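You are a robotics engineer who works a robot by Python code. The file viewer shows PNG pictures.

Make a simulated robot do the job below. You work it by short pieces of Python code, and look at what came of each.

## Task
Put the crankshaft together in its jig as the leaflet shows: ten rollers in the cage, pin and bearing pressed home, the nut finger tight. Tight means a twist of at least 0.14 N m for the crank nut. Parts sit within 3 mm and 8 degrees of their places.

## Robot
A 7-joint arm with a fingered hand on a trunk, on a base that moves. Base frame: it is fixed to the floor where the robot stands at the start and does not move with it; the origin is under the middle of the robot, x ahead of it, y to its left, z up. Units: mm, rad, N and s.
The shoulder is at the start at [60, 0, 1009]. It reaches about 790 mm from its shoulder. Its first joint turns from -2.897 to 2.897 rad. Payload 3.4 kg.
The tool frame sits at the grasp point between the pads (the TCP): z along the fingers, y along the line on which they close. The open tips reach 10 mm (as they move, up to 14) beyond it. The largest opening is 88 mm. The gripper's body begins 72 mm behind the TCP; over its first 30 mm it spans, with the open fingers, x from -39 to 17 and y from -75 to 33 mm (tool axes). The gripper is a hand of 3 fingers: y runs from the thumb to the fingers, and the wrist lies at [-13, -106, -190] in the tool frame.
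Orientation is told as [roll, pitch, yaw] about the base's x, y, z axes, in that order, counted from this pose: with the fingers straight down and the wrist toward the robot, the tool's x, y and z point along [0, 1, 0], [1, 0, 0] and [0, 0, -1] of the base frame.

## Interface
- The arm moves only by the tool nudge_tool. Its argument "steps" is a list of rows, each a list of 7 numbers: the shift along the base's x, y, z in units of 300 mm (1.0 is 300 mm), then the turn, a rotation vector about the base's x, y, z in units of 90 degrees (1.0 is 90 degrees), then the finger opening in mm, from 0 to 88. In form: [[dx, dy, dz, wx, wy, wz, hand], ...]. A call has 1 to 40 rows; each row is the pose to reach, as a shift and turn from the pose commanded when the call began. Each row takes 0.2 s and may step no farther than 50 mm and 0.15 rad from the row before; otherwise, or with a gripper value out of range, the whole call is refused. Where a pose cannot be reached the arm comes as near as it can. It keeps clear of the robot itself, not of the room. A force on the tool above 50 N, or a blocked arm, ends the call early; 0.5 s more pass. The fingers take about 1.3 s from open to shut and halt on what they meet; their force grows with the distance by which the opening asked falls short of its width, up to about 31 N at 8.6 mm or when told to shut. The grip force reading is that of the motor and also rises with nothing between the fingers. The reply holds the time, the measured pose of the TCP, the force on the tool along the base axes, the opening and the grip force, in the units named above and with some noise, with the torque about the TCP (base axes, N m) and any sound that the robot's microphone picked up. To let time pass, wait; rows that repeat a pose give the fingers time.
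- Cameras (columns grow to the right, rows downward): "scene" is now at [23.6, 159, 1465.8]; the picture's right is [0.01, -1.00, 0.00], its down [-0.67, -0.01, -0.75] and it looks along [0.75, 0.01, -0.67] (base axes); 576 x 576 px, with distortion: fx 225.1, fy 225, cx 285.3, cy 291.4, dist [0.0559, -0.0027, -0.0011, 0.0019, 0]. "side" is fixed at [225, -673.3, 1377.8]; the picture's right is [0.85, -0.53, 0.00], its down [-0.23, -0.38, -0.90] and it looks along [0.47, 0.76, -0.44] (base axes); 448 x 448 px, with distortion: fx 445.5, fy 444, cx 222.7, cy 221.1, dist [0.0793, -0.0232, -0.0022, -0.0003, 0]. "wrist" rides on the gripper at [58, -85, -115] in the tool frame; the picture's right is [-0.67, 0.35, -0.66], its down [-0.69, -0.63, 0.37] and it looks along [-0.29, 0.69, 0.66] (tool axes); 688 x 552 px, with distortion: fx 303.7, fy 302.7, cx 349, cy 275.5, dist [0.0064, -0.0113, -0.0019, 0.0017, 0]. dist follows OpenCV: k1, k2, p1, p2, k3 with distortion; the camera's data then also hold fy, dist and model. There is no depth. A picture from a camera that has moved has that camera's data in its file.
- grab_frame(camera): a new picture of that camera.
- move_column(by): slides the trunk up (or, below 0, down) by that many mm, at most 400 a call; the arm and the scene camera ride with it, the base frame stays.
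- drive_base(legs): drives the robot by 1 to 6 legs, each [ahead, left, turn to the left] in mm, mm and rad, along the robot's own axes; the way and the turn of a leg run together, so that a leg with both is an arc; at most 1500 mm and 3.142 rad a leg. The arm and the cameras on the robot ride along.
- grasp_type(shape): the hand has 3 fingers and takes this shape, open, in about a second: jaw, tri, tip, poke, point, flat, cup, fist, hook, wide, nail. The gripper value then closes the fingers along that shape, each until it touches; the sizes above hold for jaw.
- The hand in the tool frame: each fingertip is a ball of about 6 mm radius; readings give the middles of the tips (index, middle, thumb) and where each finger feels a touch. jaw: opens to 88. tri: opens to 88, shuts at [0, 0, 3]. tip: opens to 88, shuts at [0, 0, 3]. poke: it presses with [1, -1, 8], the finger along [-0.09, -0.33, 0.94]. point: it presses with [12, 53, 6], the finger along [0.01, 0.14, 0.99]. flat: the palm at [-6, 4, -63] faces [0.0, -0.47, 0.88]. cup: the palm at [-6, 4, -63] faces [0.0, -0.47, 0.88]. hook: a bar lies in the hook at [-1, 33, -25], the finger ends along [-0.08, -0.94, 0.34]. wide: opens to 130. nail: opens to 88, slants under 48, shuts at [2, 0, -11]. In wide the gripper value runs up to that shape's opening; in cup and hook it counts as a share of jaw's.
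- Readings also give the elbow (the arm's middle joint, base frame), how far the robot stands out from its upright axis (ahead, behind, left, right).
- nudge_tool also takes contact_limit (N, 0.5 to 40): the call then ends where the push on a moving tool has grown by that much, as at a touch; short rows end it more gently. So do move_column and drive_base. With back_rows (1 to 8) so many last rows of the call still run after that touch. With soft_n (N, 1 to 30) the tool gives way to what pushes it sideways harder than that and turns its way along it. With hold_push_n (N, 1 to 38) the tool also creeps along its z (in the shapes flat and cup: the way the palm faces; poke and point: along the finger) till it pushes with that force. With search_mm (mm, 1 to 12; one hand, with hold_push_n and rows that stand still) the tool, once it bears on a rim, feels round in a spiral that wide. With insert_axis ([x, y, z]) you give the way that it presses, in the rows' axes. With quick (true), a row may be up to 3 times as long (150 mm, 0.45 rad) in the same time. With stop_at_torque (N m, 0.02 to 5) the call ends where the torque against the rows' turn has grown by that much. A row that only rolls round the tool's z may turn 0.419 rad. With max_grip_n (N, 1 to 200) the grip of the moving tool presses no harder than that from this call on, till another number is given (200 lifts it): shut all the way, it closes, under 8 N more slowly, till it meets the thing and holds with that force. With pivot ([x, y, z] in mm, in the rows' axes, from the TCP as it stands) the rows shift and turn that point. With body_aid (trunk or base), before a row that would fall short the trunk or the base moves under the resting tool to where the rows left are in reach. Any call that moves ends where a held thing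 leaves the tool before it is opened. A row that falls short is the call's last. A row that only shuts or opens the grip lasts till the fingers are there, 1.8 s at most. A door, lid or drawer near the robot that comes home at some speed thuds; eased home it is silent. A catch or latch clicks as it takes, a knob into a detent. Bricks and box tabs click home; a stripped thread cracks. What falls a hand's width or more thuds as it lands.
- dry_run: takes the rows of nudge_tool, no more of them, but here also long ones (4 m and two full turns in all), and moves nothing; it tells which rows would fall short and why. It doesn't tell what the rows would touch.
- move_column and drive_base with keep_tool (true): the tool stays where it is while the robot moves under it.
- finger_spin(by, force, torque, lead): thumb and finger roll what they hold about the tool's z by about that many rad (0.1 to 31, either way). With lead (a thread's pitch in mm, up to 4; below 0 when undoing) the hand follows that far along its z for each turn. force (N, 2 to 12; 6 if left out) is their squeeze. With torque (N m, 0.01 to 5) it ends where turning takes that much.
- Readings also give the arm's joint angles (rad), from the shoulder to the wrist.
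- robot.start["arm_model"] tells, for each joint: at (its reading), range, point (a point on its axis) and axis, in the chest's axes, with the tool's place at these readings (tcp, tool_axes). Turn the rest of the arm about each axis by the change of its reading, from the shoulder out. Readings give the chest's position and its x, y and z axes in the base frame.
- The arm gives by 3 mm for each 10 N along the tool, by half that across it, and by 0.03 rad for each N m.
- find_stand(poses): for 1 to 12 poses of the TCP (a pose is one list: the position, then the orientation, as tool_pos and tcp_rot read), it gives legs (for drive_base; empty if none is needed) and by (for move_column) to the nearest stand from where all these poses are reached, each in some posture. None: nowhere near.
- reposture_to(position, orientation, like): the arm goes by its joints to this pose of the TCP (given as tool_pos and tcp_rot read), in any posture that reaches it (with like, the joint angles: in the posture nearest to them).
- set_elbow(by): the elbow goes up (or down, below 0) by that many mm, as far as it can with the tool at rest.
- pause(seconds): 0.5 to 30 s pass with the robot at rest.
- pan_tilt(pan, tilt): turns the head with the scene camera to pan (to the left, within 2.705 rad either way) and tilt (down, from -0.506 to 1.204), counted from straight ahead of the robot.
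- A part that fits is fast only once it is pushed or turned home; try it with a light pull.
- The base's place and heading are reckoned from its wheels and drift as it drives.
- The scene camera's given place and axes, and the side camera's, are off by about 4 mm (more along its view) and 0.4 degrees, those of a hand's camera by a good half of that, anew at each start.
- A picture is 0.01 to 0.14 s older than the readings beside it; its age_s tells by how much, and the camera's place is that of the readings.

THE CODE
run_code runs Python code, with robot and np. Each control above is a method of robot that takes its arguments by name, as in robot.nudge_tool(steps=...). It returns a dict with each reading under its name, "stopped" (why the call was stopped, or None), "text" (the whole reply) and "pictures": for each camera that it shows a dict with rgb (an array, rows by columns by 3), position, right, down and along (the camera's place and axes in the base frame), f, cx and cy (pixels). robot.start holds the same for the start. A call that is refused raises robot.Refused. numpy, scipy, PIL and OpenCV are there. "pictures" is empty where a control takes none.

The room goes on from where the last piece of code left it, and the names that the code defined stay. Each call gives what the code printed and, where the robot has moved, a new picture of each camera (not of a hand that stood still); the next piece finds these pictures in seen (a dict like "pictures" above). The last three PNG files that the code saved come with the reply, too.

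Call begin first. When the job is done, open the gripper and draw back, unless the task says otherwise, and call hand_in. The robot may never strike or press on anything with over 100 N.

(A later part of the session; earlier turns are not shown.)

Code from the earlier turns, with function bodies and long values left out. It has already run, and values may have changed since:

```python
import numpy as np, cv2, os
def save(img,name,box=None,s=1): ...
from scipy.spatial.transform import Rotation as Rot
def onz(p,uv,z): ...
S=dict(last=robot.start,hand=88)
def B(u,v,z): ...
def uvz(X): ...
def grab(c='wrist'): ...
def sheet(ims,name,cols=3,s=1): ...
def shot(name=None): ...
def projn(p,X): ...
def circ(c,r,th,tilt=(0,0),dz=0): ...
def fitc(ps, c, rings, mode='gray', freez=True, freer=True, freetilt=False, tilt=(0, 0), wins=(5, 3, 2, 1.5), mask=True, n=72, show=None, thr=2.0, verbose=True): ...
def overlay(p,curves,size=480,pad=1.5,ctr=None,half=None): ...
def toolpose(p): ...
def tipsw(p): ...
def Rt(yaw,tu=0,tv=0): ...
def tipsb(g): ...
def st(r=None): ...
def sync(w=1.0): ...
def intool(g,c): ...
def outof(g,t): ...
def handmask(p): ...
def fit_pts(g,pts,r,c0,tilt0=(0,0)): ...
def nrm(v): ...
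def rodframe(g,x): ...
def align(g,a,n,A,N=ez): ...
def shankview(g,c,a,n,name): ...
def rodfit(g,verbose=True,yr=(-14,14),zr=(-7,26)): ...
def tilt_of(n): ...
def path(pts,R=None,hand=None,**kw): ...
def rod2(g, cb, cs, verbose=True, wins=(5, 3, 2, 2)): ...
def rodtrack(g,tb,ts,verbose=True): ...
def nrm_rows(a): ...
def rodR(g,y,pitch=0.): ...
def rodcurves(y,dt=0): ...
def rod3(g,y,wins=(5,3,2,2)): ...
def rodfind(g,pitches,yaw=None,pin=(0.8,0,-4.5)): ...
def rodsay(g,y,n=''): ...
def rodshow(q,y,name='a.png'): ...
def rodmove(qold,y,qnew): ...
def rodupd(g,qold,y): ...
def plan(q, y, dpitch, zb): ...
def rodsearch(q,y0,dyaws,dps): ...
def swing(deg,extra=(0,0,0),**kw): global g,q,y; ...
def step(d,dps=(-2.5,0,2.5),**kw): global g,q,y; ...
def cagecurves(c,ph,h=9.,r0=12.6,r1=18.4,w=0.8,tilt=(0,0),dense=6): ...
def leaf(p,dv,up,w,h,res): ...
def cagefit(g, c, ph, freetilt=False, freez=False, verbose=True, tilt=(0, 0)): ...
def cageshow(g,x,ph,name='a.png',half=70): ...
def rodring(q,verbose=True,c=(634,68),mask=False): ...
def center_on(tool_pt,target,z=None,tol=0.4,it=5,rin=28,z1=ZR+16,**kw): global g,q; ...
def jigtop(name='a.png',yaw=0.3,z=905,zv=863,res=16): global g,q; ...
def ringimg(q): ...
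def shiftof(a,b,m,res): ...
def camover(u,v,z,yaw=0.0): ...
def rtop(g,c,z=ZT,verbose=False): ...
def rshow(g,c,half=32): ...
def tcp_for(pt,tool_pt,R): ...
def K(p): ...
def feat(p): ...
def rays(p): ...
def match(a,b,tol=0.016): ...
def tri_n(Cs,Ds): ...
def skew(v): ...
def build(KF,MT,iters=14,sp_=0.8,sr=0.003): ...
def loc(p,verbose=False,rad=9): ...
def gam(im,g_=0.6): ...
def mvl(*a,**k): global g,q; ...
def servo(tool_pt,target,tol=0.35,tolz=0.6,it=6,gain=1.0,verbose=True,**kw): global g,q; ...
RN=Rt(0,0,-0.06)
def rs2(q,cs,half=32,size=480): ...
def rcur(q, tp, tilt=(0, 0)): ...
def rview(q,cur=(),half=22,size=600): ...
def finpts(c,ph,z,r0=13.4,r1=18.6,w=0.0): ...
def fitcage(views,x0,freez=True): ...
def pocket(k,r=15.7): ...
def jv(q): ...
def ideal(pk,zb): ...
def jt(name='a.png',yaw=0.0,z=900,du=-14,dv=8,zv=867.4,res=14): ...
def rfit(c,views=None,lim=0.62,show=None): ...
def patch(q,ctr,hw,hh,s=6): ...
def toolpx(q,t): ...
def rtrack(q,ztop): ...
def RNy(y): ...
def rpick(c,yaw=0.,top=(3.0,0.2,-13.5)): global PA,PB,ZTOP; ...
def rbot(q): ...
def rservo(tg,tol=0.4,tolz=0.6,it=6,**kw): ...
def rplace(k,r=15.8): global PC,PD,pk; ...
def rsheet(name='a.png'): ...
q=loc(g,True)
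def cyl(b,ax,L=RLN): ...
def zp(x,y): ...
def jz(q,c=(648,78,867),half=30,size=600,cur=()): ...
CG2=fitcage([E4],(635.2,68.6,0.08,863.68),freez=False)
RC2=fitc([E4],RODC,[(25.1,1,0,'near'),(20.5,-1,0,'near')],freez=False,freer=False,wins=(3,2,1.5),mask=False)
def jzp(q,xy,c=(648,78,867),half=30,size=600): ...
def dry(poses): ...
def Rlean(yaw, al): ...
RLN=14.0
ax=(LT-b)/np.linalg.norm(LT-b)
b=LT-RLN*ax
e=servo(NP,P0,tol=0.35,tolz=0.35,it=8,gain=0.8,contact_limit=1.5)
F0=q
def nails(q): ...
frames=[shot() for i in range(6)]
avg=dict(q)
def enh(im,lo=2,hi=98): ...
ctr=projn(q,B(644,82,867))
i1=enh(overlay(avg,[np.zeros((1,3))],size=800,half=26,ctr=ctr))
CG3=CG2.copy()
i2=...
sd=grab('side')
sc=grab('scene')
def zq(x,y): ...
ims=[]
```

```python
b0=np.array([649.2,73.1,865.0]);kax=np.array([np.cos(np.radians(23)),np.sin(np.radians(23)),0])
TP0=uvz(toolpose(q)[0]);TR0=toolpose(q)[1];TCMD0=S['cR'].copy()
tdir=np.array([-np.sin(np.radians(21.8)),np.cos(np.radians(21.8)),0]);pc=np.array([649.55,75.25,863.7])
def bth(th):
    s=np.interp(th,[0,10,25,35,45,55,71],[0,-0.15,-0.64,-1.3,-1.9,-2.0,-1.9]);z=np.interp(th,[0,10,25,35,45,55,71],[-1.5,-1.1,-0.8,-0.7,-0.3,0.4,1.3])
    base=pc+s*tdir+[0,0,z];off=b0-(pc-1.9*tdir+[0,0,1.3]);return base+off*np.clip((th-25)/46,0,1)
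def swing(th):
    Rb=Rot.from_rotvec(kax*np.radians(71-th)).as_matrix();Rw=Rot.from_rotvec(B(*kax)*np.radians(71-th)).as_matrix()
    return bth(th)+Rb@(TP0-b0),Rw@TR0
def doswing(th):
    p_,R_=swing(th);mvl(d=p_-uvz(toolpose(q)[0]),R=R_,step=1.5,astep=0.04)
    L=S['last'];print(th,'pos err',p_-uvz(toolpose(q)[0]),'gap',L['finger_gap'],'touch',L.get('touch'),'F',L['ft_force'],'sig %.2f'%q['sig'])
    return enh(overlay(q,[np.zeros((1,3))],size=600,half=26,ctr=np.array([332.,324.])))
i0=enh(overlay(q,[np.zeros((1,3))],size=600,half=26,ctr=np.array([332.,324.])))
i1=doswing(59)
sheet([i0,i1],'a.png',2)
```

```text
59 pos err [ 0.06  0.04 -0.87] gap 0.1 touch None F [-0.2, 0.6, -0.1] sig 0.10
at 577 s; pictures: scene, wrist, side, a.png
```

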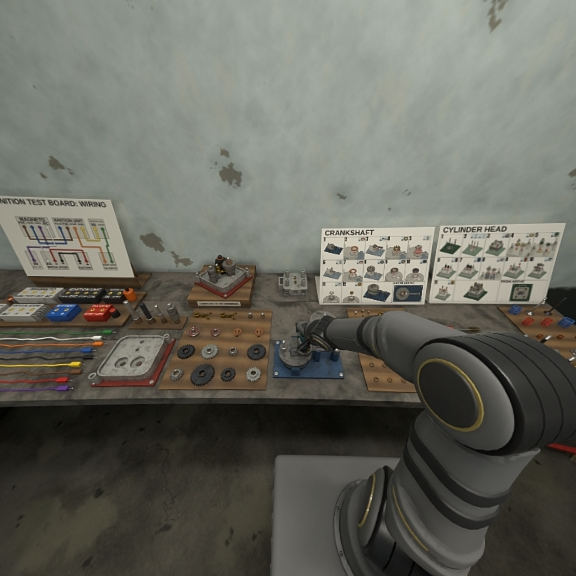

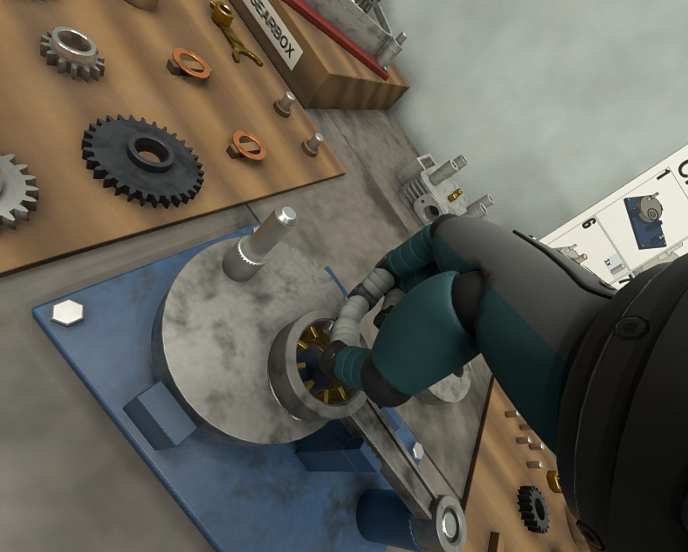

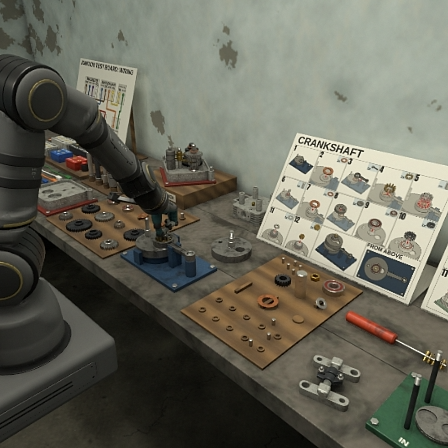

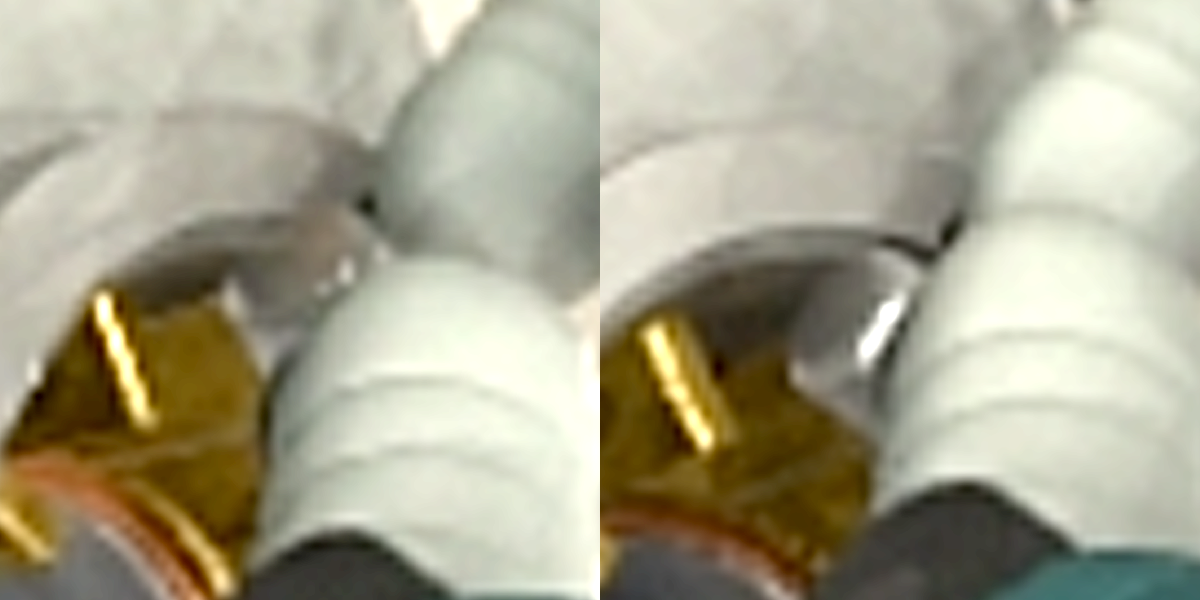

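```python
G1=q
mvl(d=(0,-2,6),step=2);G2=q
mvl(d=(0,-2,22),R=RN,step=8);G3=q
jt('b.png');G4=q
sheet([jz(G2),jz(G3),jz(G4)],'a.png',3)
```

```text
at 581 s; pictures: scene, wrist, side, b.png, a.png
```

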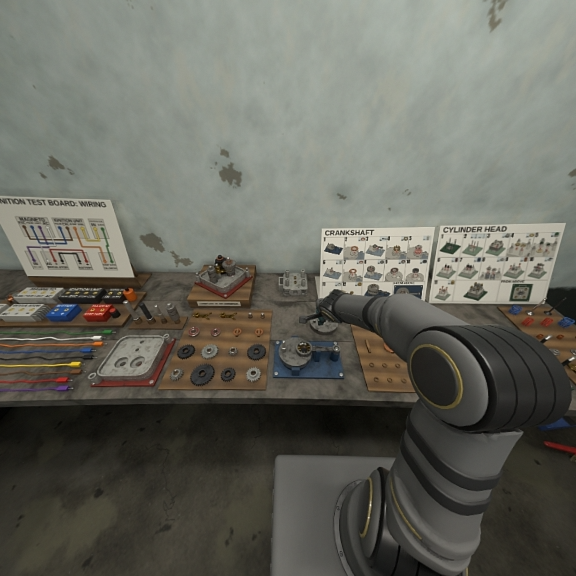

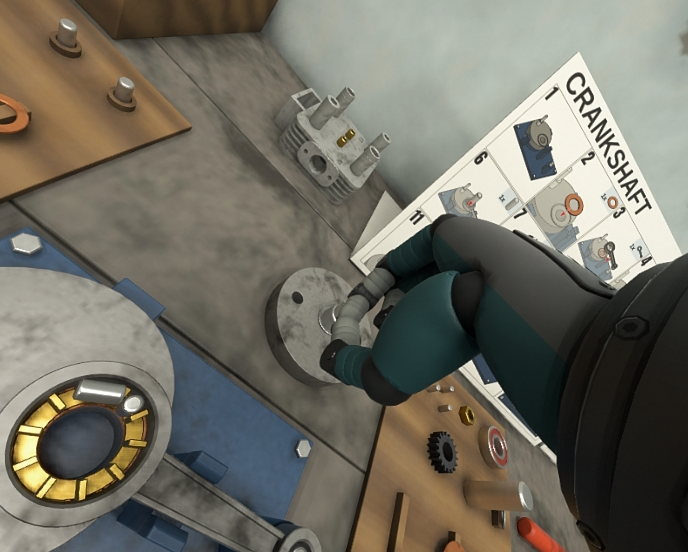

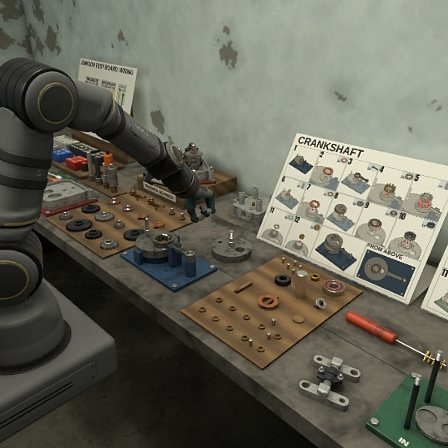

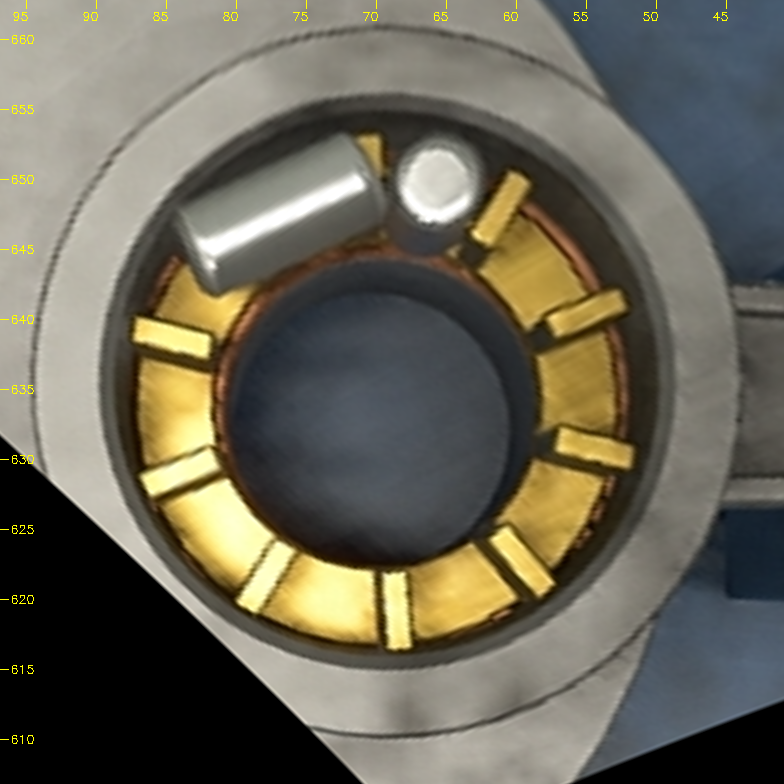

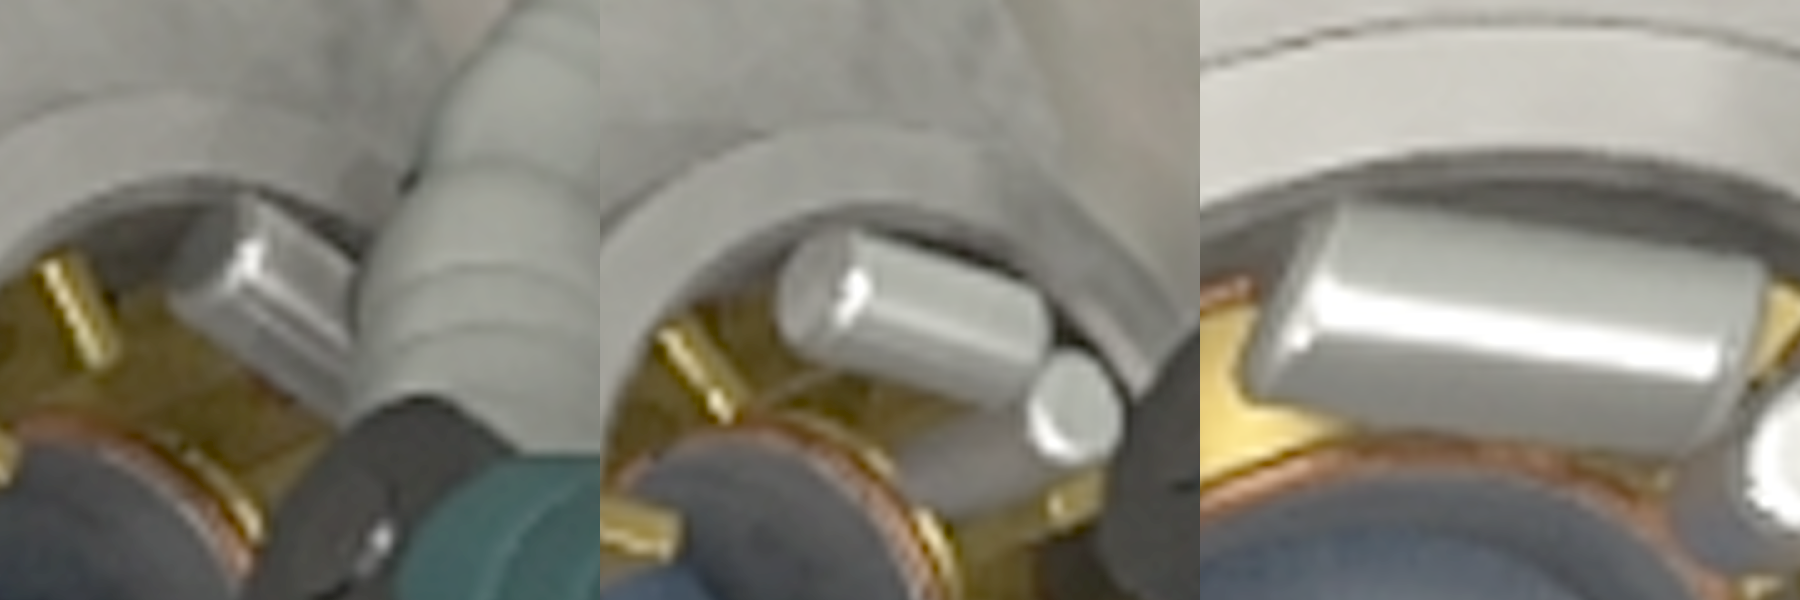

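```python
RLN=13.8;RR=3.4
LC=np.array([647.15,76.7,867.1]);hd=np.radians(111);la=np.array([np.cos(hd),np.sin(hd),0])
sheet([jz(t,cur=cyl(LC-la*RLN/2,la,RLN)) for t in (G2,G3,G4)],'a.png',3)
mvl(hand=13,max_grip_n=20)
YL=hd-np.pi/2
def Rtv(yaw,tv): return Rot.from_rotvec([0,0,yaw]).as_matrix()@Rt(0,0,tv)
R_=Rtv(YL,-0.33);LP=np.array([1.9,-1.5,-6.0])
mvl(tcp_for(LC+[0,0,28],LP,R_),R_)
servo(LP,LC+[0,0,12],tol=0.6,tolz=1.5,it=3,step=6);G5=q;st()
save(jz(q,cur=cyl(LC-la*RLN/2,la,RLN),half=45,size=800),'b.png')
```

```text
err [  0.91  -0.39 -16.25] sig 0.12
  err [-0.74 -0.18  0.14] sig 0.12
  err [0.53 0.26 0.48] sig 0.12
t 586.3 gap 11.1 grip 0.2 tips [[2.3, 13.1, -10.5], [-7.7, -3.0, -38.8], [1.4, -13.4, -10.7]] touch None F [-0.27, -0.01, -0.14] T [0.0, -0.01, 0.01] stop None
at 586 s; pictures: scene, wrist, side, a.png, b.png
```

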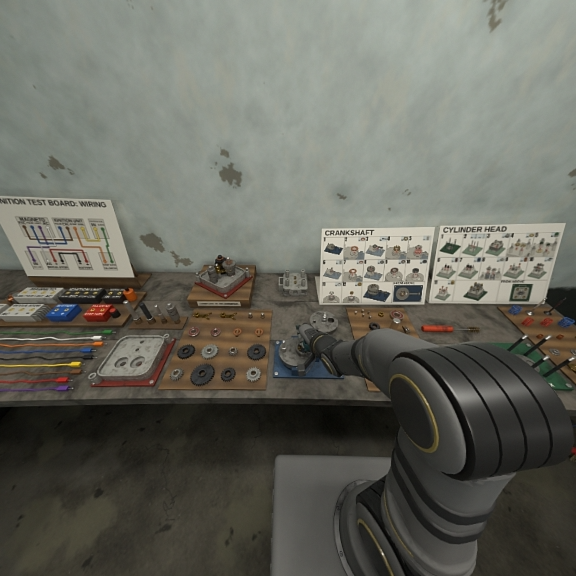

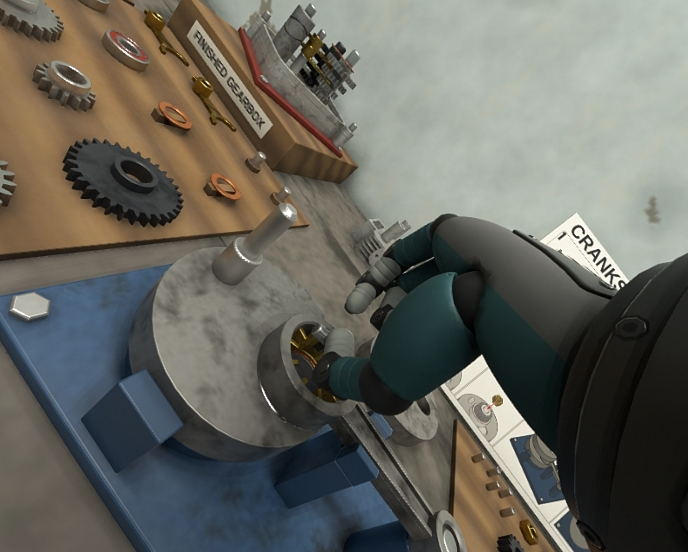

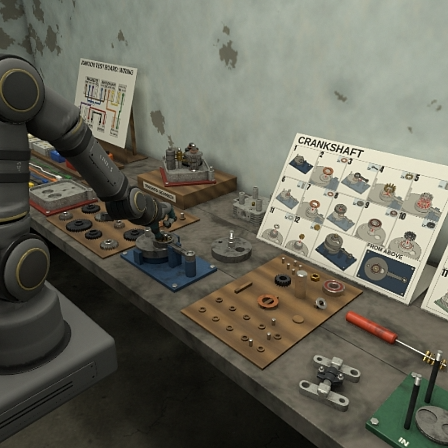

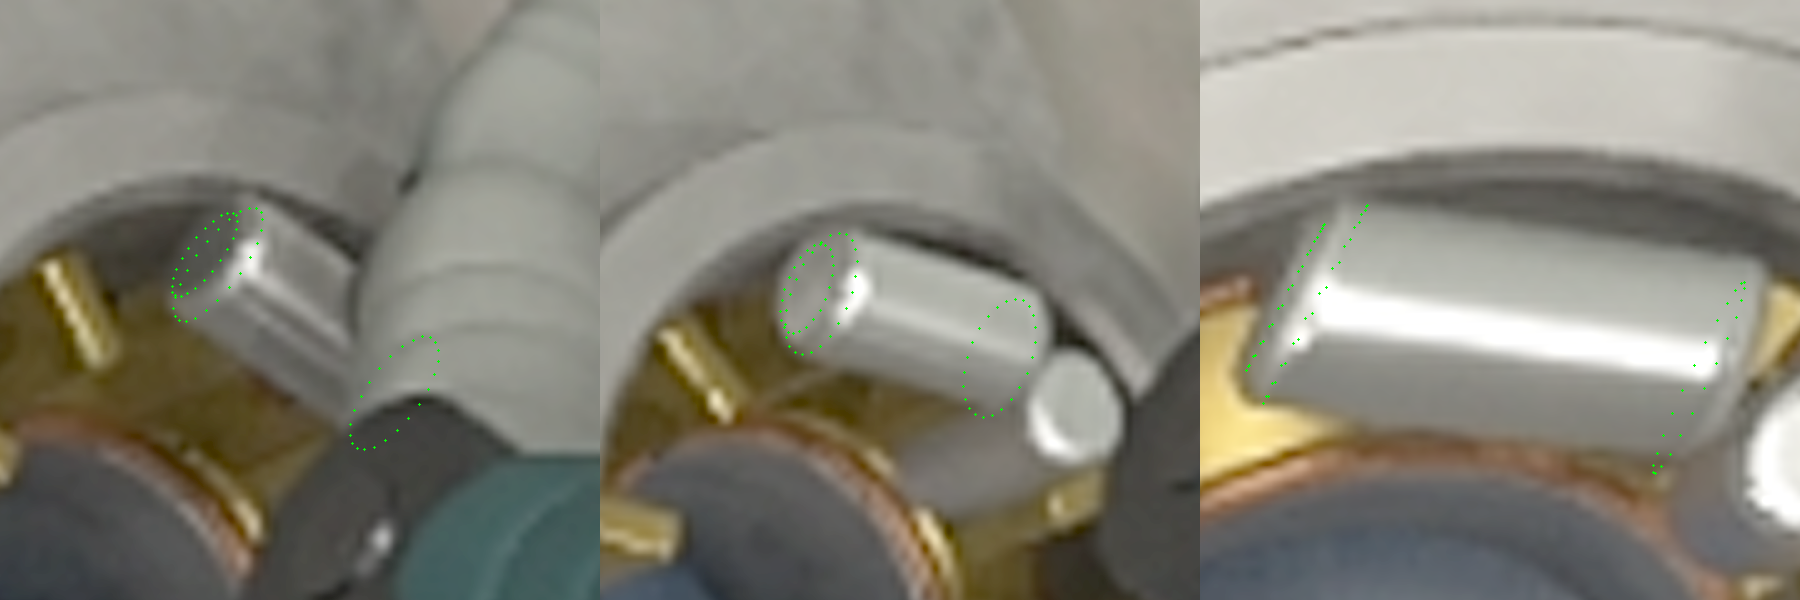

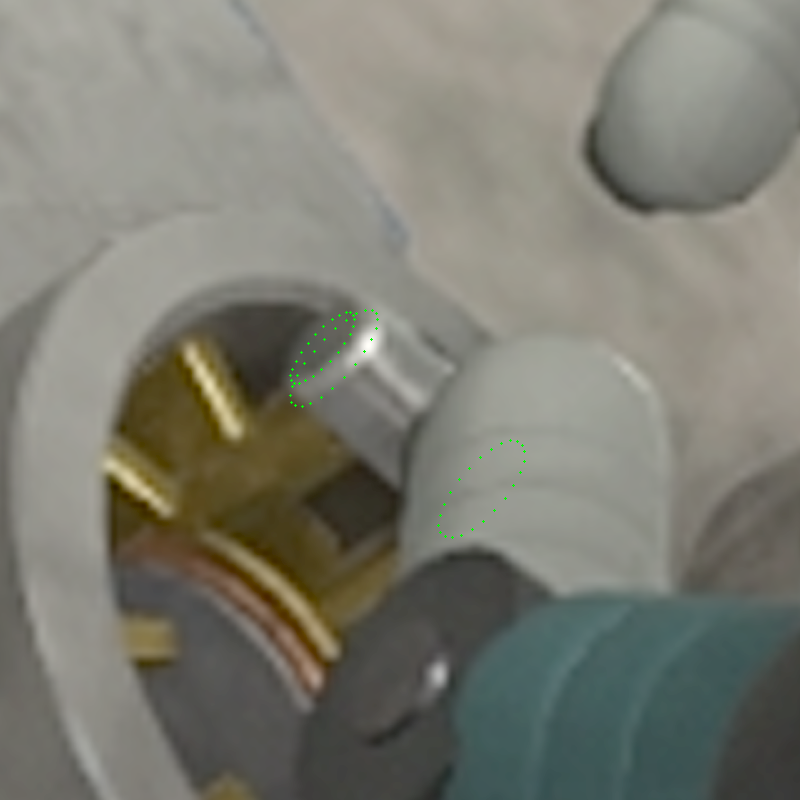

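```python
LC=np.array([647.4,76.75,867.1])
sd=grab('side');sd=dict(sd);a_=np.mean([grab('side')['rgb'] for i in range(5)],0).astype(np.uint8);sd['rgb']=a_
tw=tipsw(q);print(tipsb(q))
c_=projn(sd,tw[2]);print(c_)
i1=enh(overlay(sd,[tw,circ(RC2[:3],25.1,np.linspace(0,6.28,40))],size=800,half=28,ctr=c_))
t0,tR=toolpose(q)
cur=[t0+np.array([[x,y,z] for z in (-11,-15,-20,-25) for y in (-13.4,-20,-25,-30,-35,-40)])@tR.T for x in (1.5,)]
i2=enh(overlay(q,cur,size=800,half=55,ctr=np.array([345.,365.])))
sheet([i1,i2],'a.png',2)
```

```text
[[658.02  81.19 887.64]
 [638.69  63.18 909.14]
 [634.85  71.45 879.18]]
[163.51 232.41]
at 586 s; pictures: a.png
```

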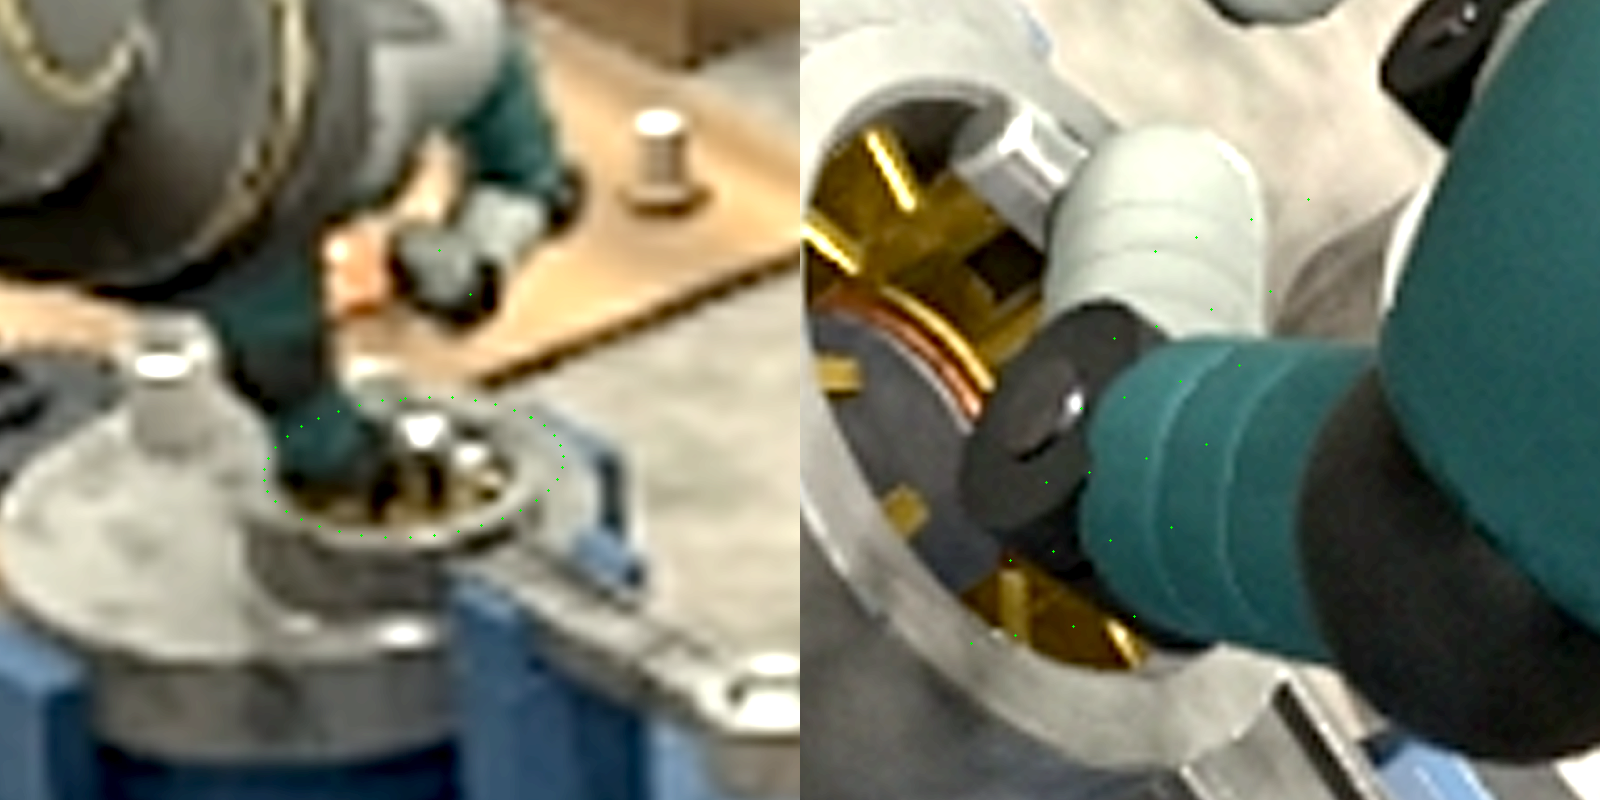

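```python
YL=np.radians(23);R_=Rtv(YL,-0.11);LP=np.array([1.6,-2.2,-5.2])
mvl(d=LC+[0,0,13]-outof(q,LP)+[0,0,0],R=R_,astep=0.06)
servo(LP,LC+[0,0,9],tol=0.5,tolz=1.2,it=4,step=4,gain=0.85)
mvl(d=LC+[0,0,3]-outof(q,LP),step=2,contact_limit=1)
servo(LP,LC+[0,0,2.0],tol=0.35,tolz=0.7,it=6,gain=0.8,contact_limit=1)
e=LC-outof(q,LP)
mvl(d=(0.7*e[0],0.7*e[1],e[2]-1.0),step=0.7,contact_limit=1.2);st();print('roller in tool',intool(q,LC));G6=q
hd=np.radians(113);la=np.array([np.cos(hd),np.sin(hd),0])
save(jz(q,cur=cyl(LC-la*RLN/2,la,RLN),half=40,size=800),'b.png')
```

```text
Traceback (most recent call last):
  File "code128", line 2, in <module>
    mvl(d=LC+[0,0,13]-outof(q,LP)+[0,0,0],R=R_,astep=0.06)
    ~~~^^^^^^^^^^^^^^^^^^^^^^^^^^^^^^^^^^^^^^^^^^^^^^^^^^^
  File "code102", line 4, in mvl
    k.setdefault('quiet',True);g=mv(*a,**k);q=loc(g);return q
                                 ~~^^^^^^^^
  File "code23", line 15, in mv
    g=sync(1.0 if odd else w)
  File "code23", line 3, in sync
    tp,tR=cur();m=0.6*tp+0.4*pos()
          ~~~^^
TypeError: 'list' object is not callable
at 588 s; pictures: scene, wrist, side
```

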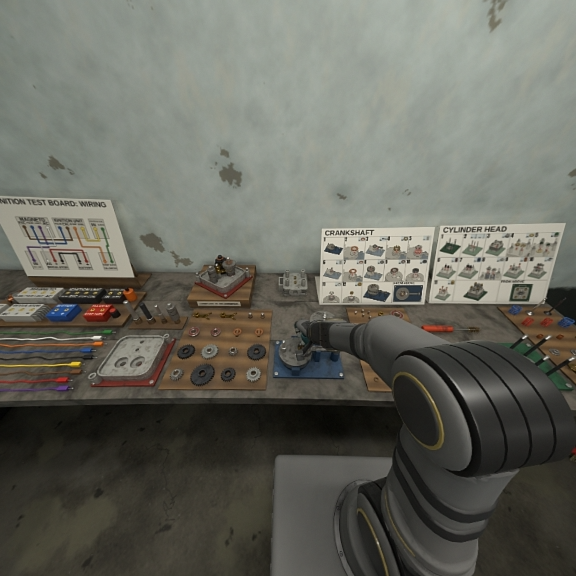

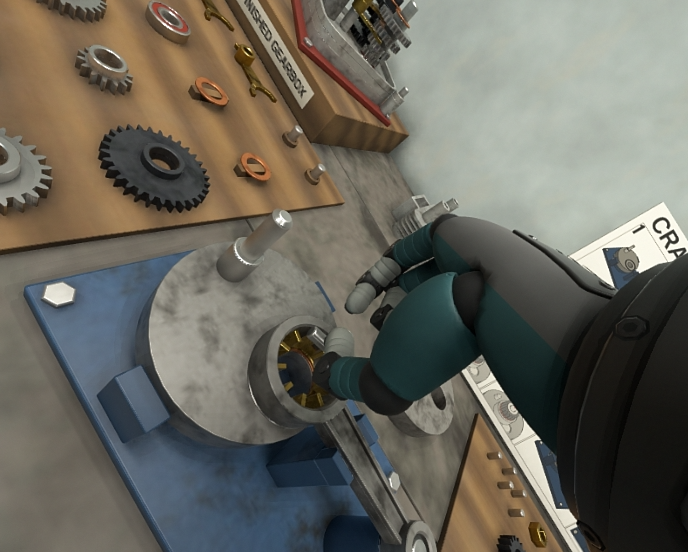

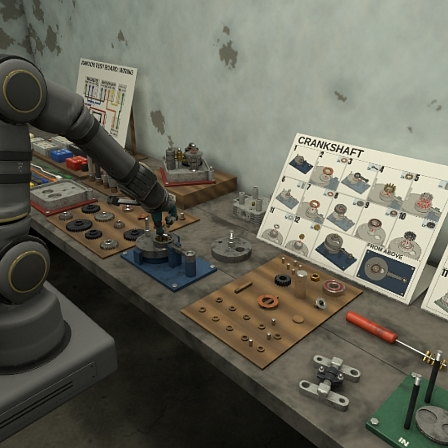

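```python
def cur():
    S['g']=shot();return toolpose(S['g'])
print([n for n in 'rel pos rot corr samp hp chan top path look pair tipsw ray Rc K fix grab shot sync tri onz peak circ save sheet B uvz'.split() if not callable(globals()[n])])
g=sync(0.25);q=loc(g)
servo(LP,LC+[0,0,9],tol=0.5,tolz=1.2,it=4,step=4,gain=0.85)
mvl(d=LC+[0,0,3]-outof(q,LP),step=2,contact_limit=1)
servo(LP,LC+[0,0,2.0],tol=0.35,tolz=0.7,it=6,gain=0.8,contact_limit=1)
e=LC-outof(q,LP)
mvl(d=(0.7*e[0],0.7*e[1],e[2]-1.0),step=0.7,contact_limit=1.2);st();print('roller in tool',intool(q,LC));G6=q
hd=np.radians(113);la=np.array([np.cos(hd),np.sin(hd),0])
save(jz(q,cur=cyl(LC-la*RLN/2,la,RLN),half=40,size=800),'b.png')
```

```text
[]
  err [-1.53 -0.36 -5.09] sig 0.12
  err [ 0.36  0.64 -0.62] sig 0.11
  err [-0.23  0.09  0.64] sig 0.12
  err [ 0.35 -0.13 -1.39] sig 0.11
  err [-0.41  0.38 -0.29] sig 0.11
  err [-0.   -0.26 -0.01] sig 0.12
t 593.9 gap 11.1 grip 0.0 tips [[2.3, 13.1, -10.5], [-7.7, -3.0, -38.8], [1.4, -13.4, -10.7]] touch None F [0.1, 0.09, 0.14] T [0.0, 0.04, -0.01] stop None
roller in tool [ 1.04 -1.62 -5.67]
at 594 s; pictures: scene, wrist, side, b.png
```

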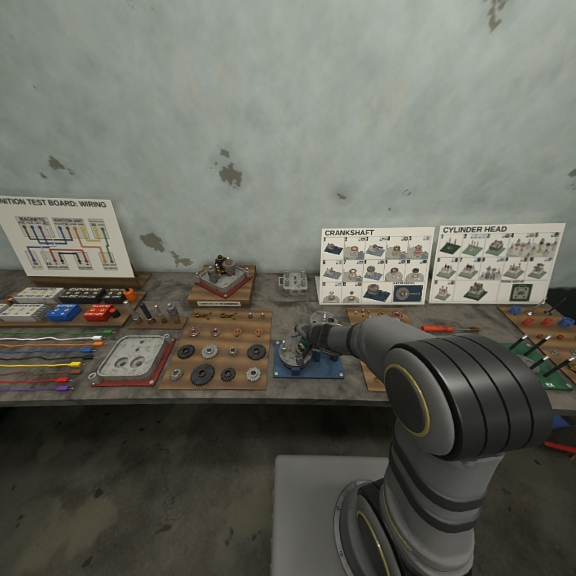

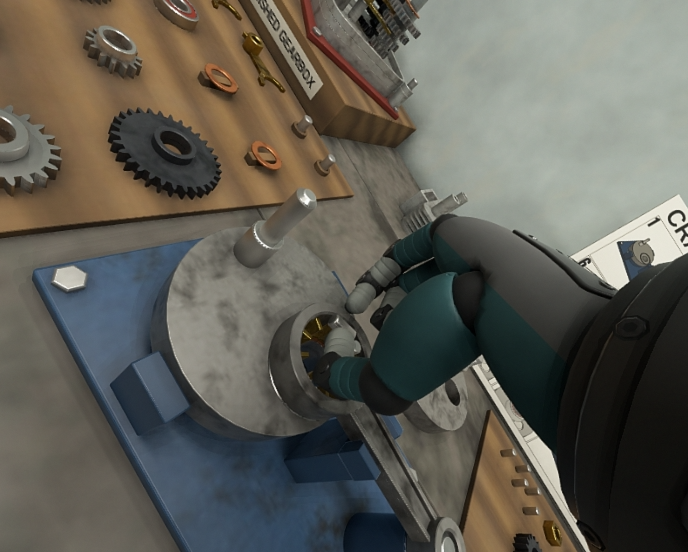

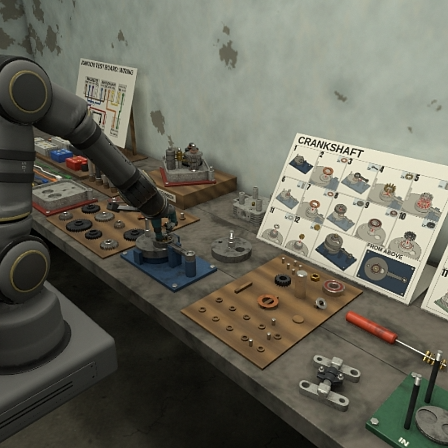

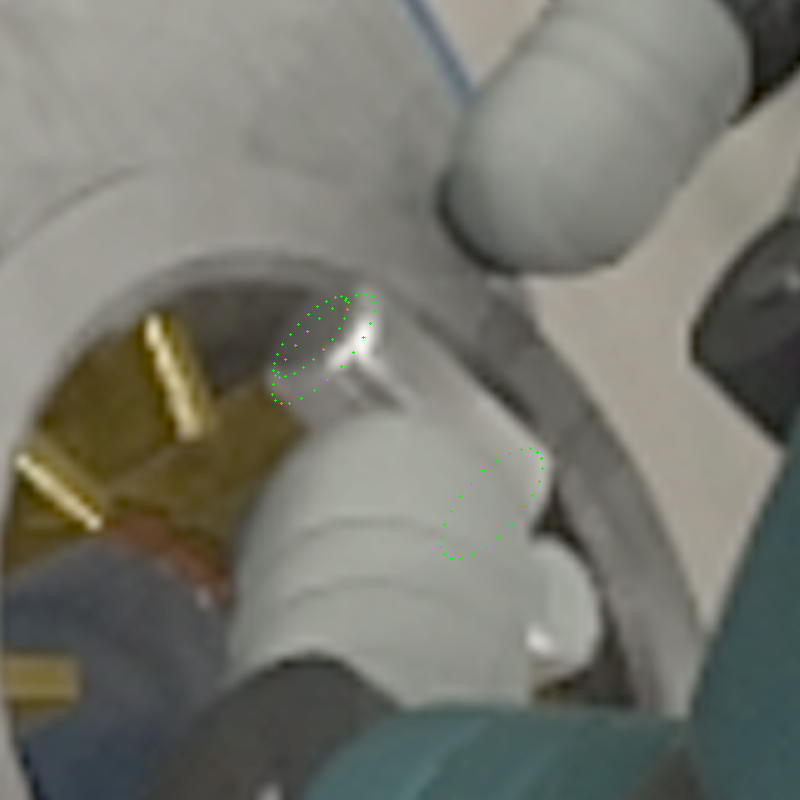

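```python
mvl(hand=9.5,max_grip_n=3);st();print('roller in tool',intool(q,LC));G7=q
for i in range(4):
    t=intool(q,LC);e=LC-outof(q,np.r_[LP[:2],t[2]])
    mvl(d=(0.5*e[0],0.5*e[1],-0.6),step=0.6,contact_limit=1.2,hold=4);L=S['last'];t=intool(q,LC);print('roller in tool',t,'F',L.get('mean force'),L.get('touch'),L['fingertips'])
    if L['stopped'] or L.get('touch') or t[2]<-7.2: break
G8=q
sheet([jz(t_,cur=cyl(LC-la*RLN/2,la,RLN),half=36,size=700) for t_ in (G7,G8)],'a.png',2)
```

```text
t 594.7 gap 10.3 grip 0.0 tips [[3.5, 11.0, -10.3], [-7.7, -3.0, -38.8], [1.8, -10.7, -10.9]] touch [[2.0, 6.7, -5.4], None, None] F [0.06, 0.1, 0.46] T [-0.01, 0.01, 0.01] stop None
roller in tool [ 1.04 -1.74 -5.56]
at [650.29  77.4  860.78] cmd [650.15  77.59 861.15] t 595.8 gap 10.0 grip 0.0 tips [[3.5, 11.0, -10.3], [-7.7, -3.0, -38.8], [1.8, -10.7, -10.9]] touch None F [0.3, 0.3, 0.0] T [-0.02, 0.0, -0.02] stop stopped in row 1: the force on the tool changed by as much as was asked; the commanded pose now lies on the row's line, as far along as the tool got
roller in tool [ 1.04 -1.64 -5.74] F None None [[3.5, 11.0, -10.3], [-7.7, -3.0, -38.8], [1.8, -10.7, -10.9]]
at 596 s; pictures: scene, wrist, side, a.png
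```

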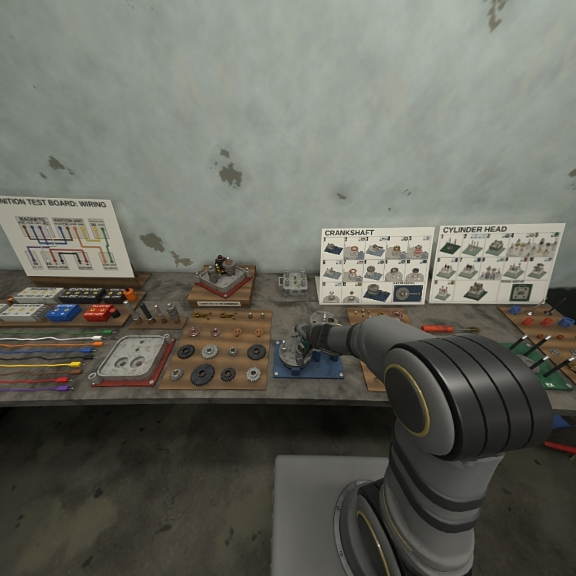

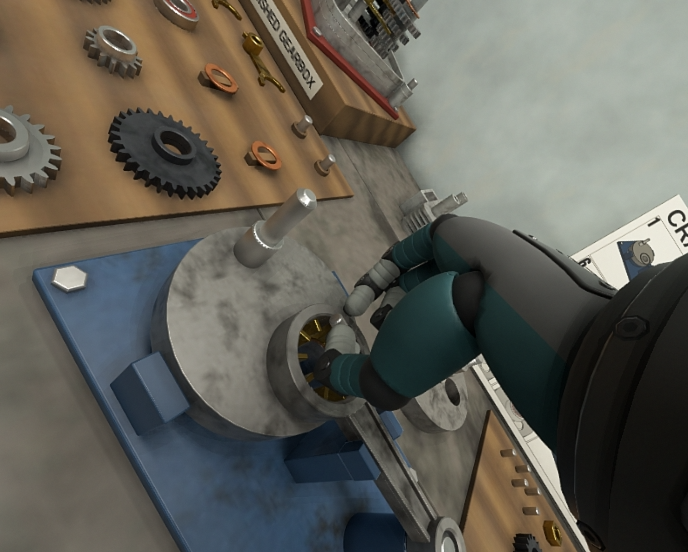

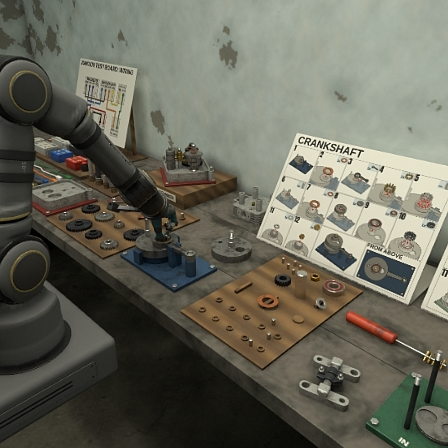

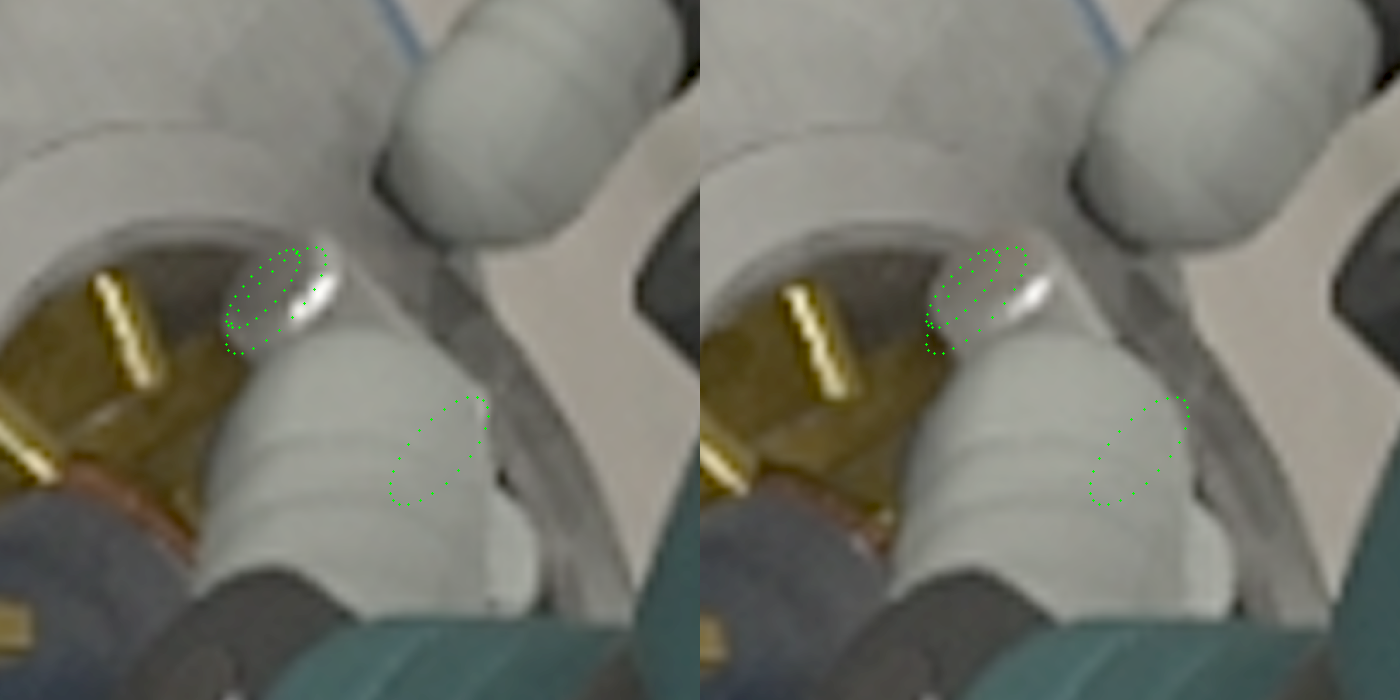

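```python
mvl(hand=0,max_grip_n=3,hold=4);G9=q;st()
print([outof(q,t) for t in (S['last'].get('touch') or []) if t])
sheet([jz(t_,cur=cyl(LC-la*RLN/2,la,RLN),half=36,size=700) for t_ in (G8,G9)],'a.png',2)
```

```text
t 599.8 gap 1.1 grip 3.0 tips [[2.4, 4.9, -11.5], [-7.2, -3.1, -43.4], [1.6, -8.2, -12.4]] touch [[4.1, 2.1, -6.5], None, [4.3, -4.6, -6.5]] F [0.12, -0.62, 1.69] T [0.0, 0.02, 0.01] stop None
[array([649.77,  80.49, 869.04]), array([643.56,  78.07, 868.29])]
at 600 s; pictures: scene, wrist, side, a.png
```

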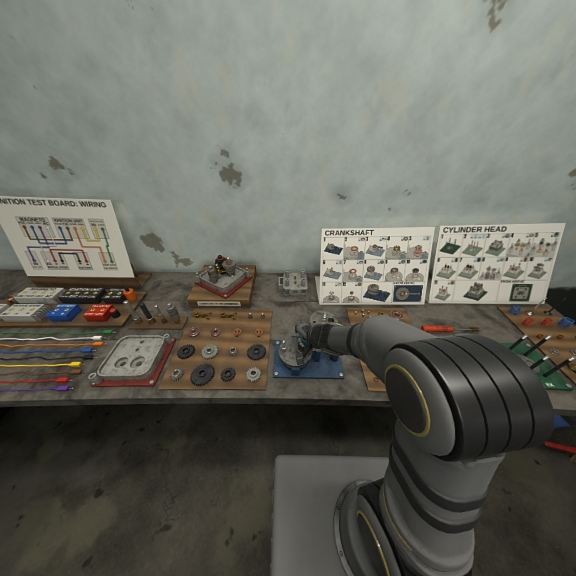

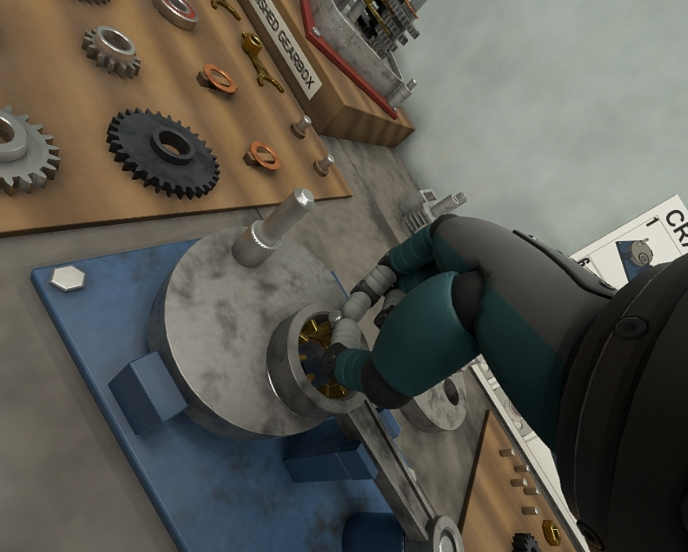

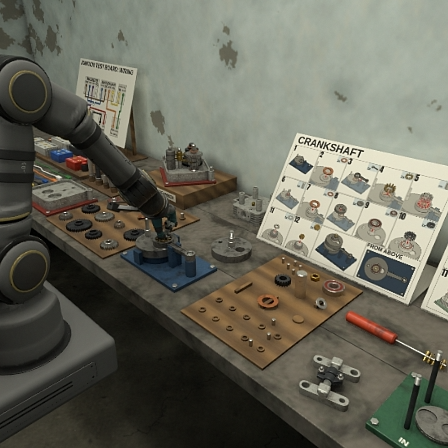

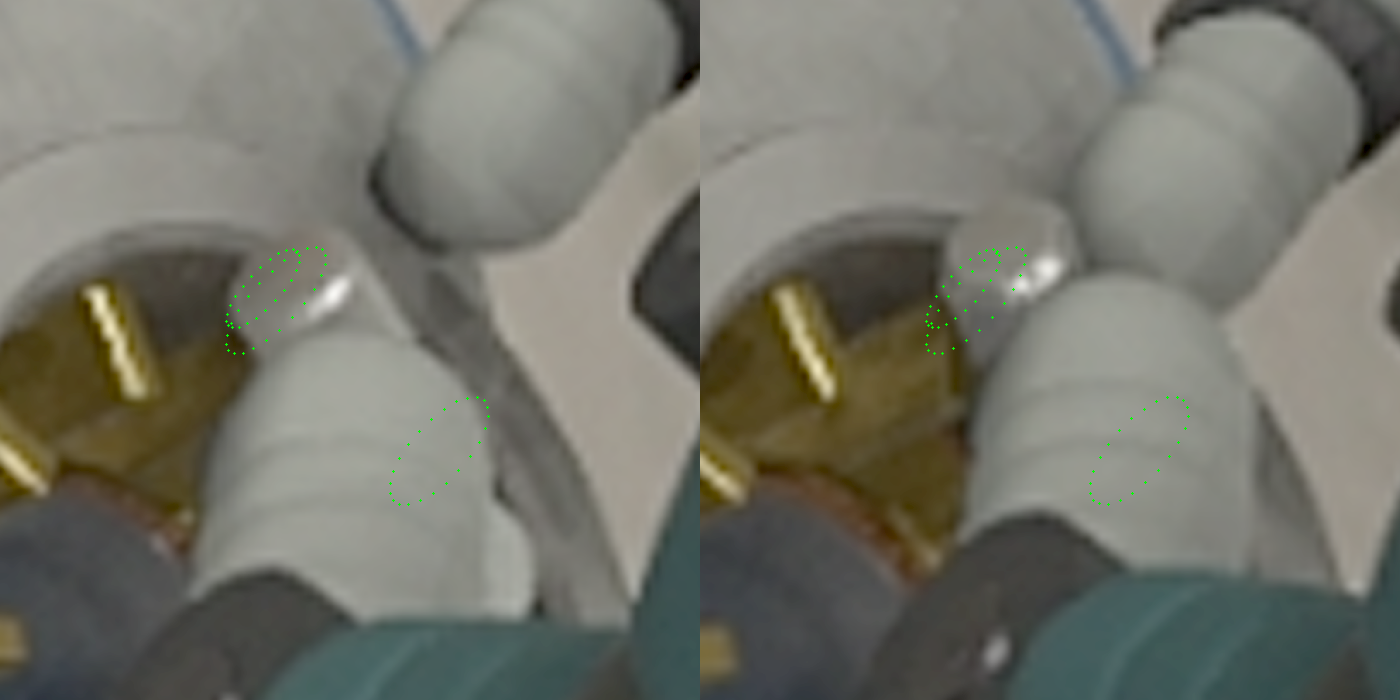

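```python
px=jzp(q,(310,238),half=36,size=700);ims=[]
RC3=fitc([q],RC2[:3],[(25.1,1,0,'near'),(20.5,-1,0,'near')],freez=False,freer=False,wins=(3,2,1.5),mask=cv2.erode(handmask(q),np.ones((3,3),np.uint8)))
CG3=fitcage([q],(634.4,69.3,0.06,863.68),freez=False);print(CG3,np.degrees(CG3[2]))
for zt,b_ in ((871.0,(649.3,72.8,863.0)),(872.0,(649.0,73.5,862.3)),(872.8,(648.5,74,862.5))):
    t=uvz(onz(q,px,zt));a_=t-np.array(b_);L_=np.linalg.norm(a_);a_/=L_
    m_=np.array([646.7,79.3,868.7])-t;print(t,'L %.1f'%L_,'tilt %.0f head %.0f'%(np.degrees(np.arccos(a_[2])),np.degrees(np.arctan2(a_[1],a_[0]))),'touch along',m_@a_,'off',m_-(m_@a_)*a_)
    ims.append(enh(overlay(q,cyl(t-RLN*a_,a_,RLN),size=600,half=22,ctr=px+[2,6])))
sheet(ims,'a.png',3)
```

```text
c [634.75  69.24 867.4 ] tilt [0. 0.] dia [50.2 41. ] n 34 med 0.25
[633.89  69.22   0.11 863.68] 6.111745699466039
[645.26  84.12 871.  ] L 14.4 tilt 56 head 110 touch along -5.454533911033771 off [-0.08 -0.54  0.72]
[644.13  84.19 872.  ] L 15.2 tilt 50 head 114 touch along -6.353689983632244 off [ 0.54 -0.43  0.75]
[643.23  84.25 872.8 ] L 15.5 tilt 48 head 117 touch along -7.196212755192992 off [ 1.02 -0.18  0.7 ]
at 600 s; pictures: a.png
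```

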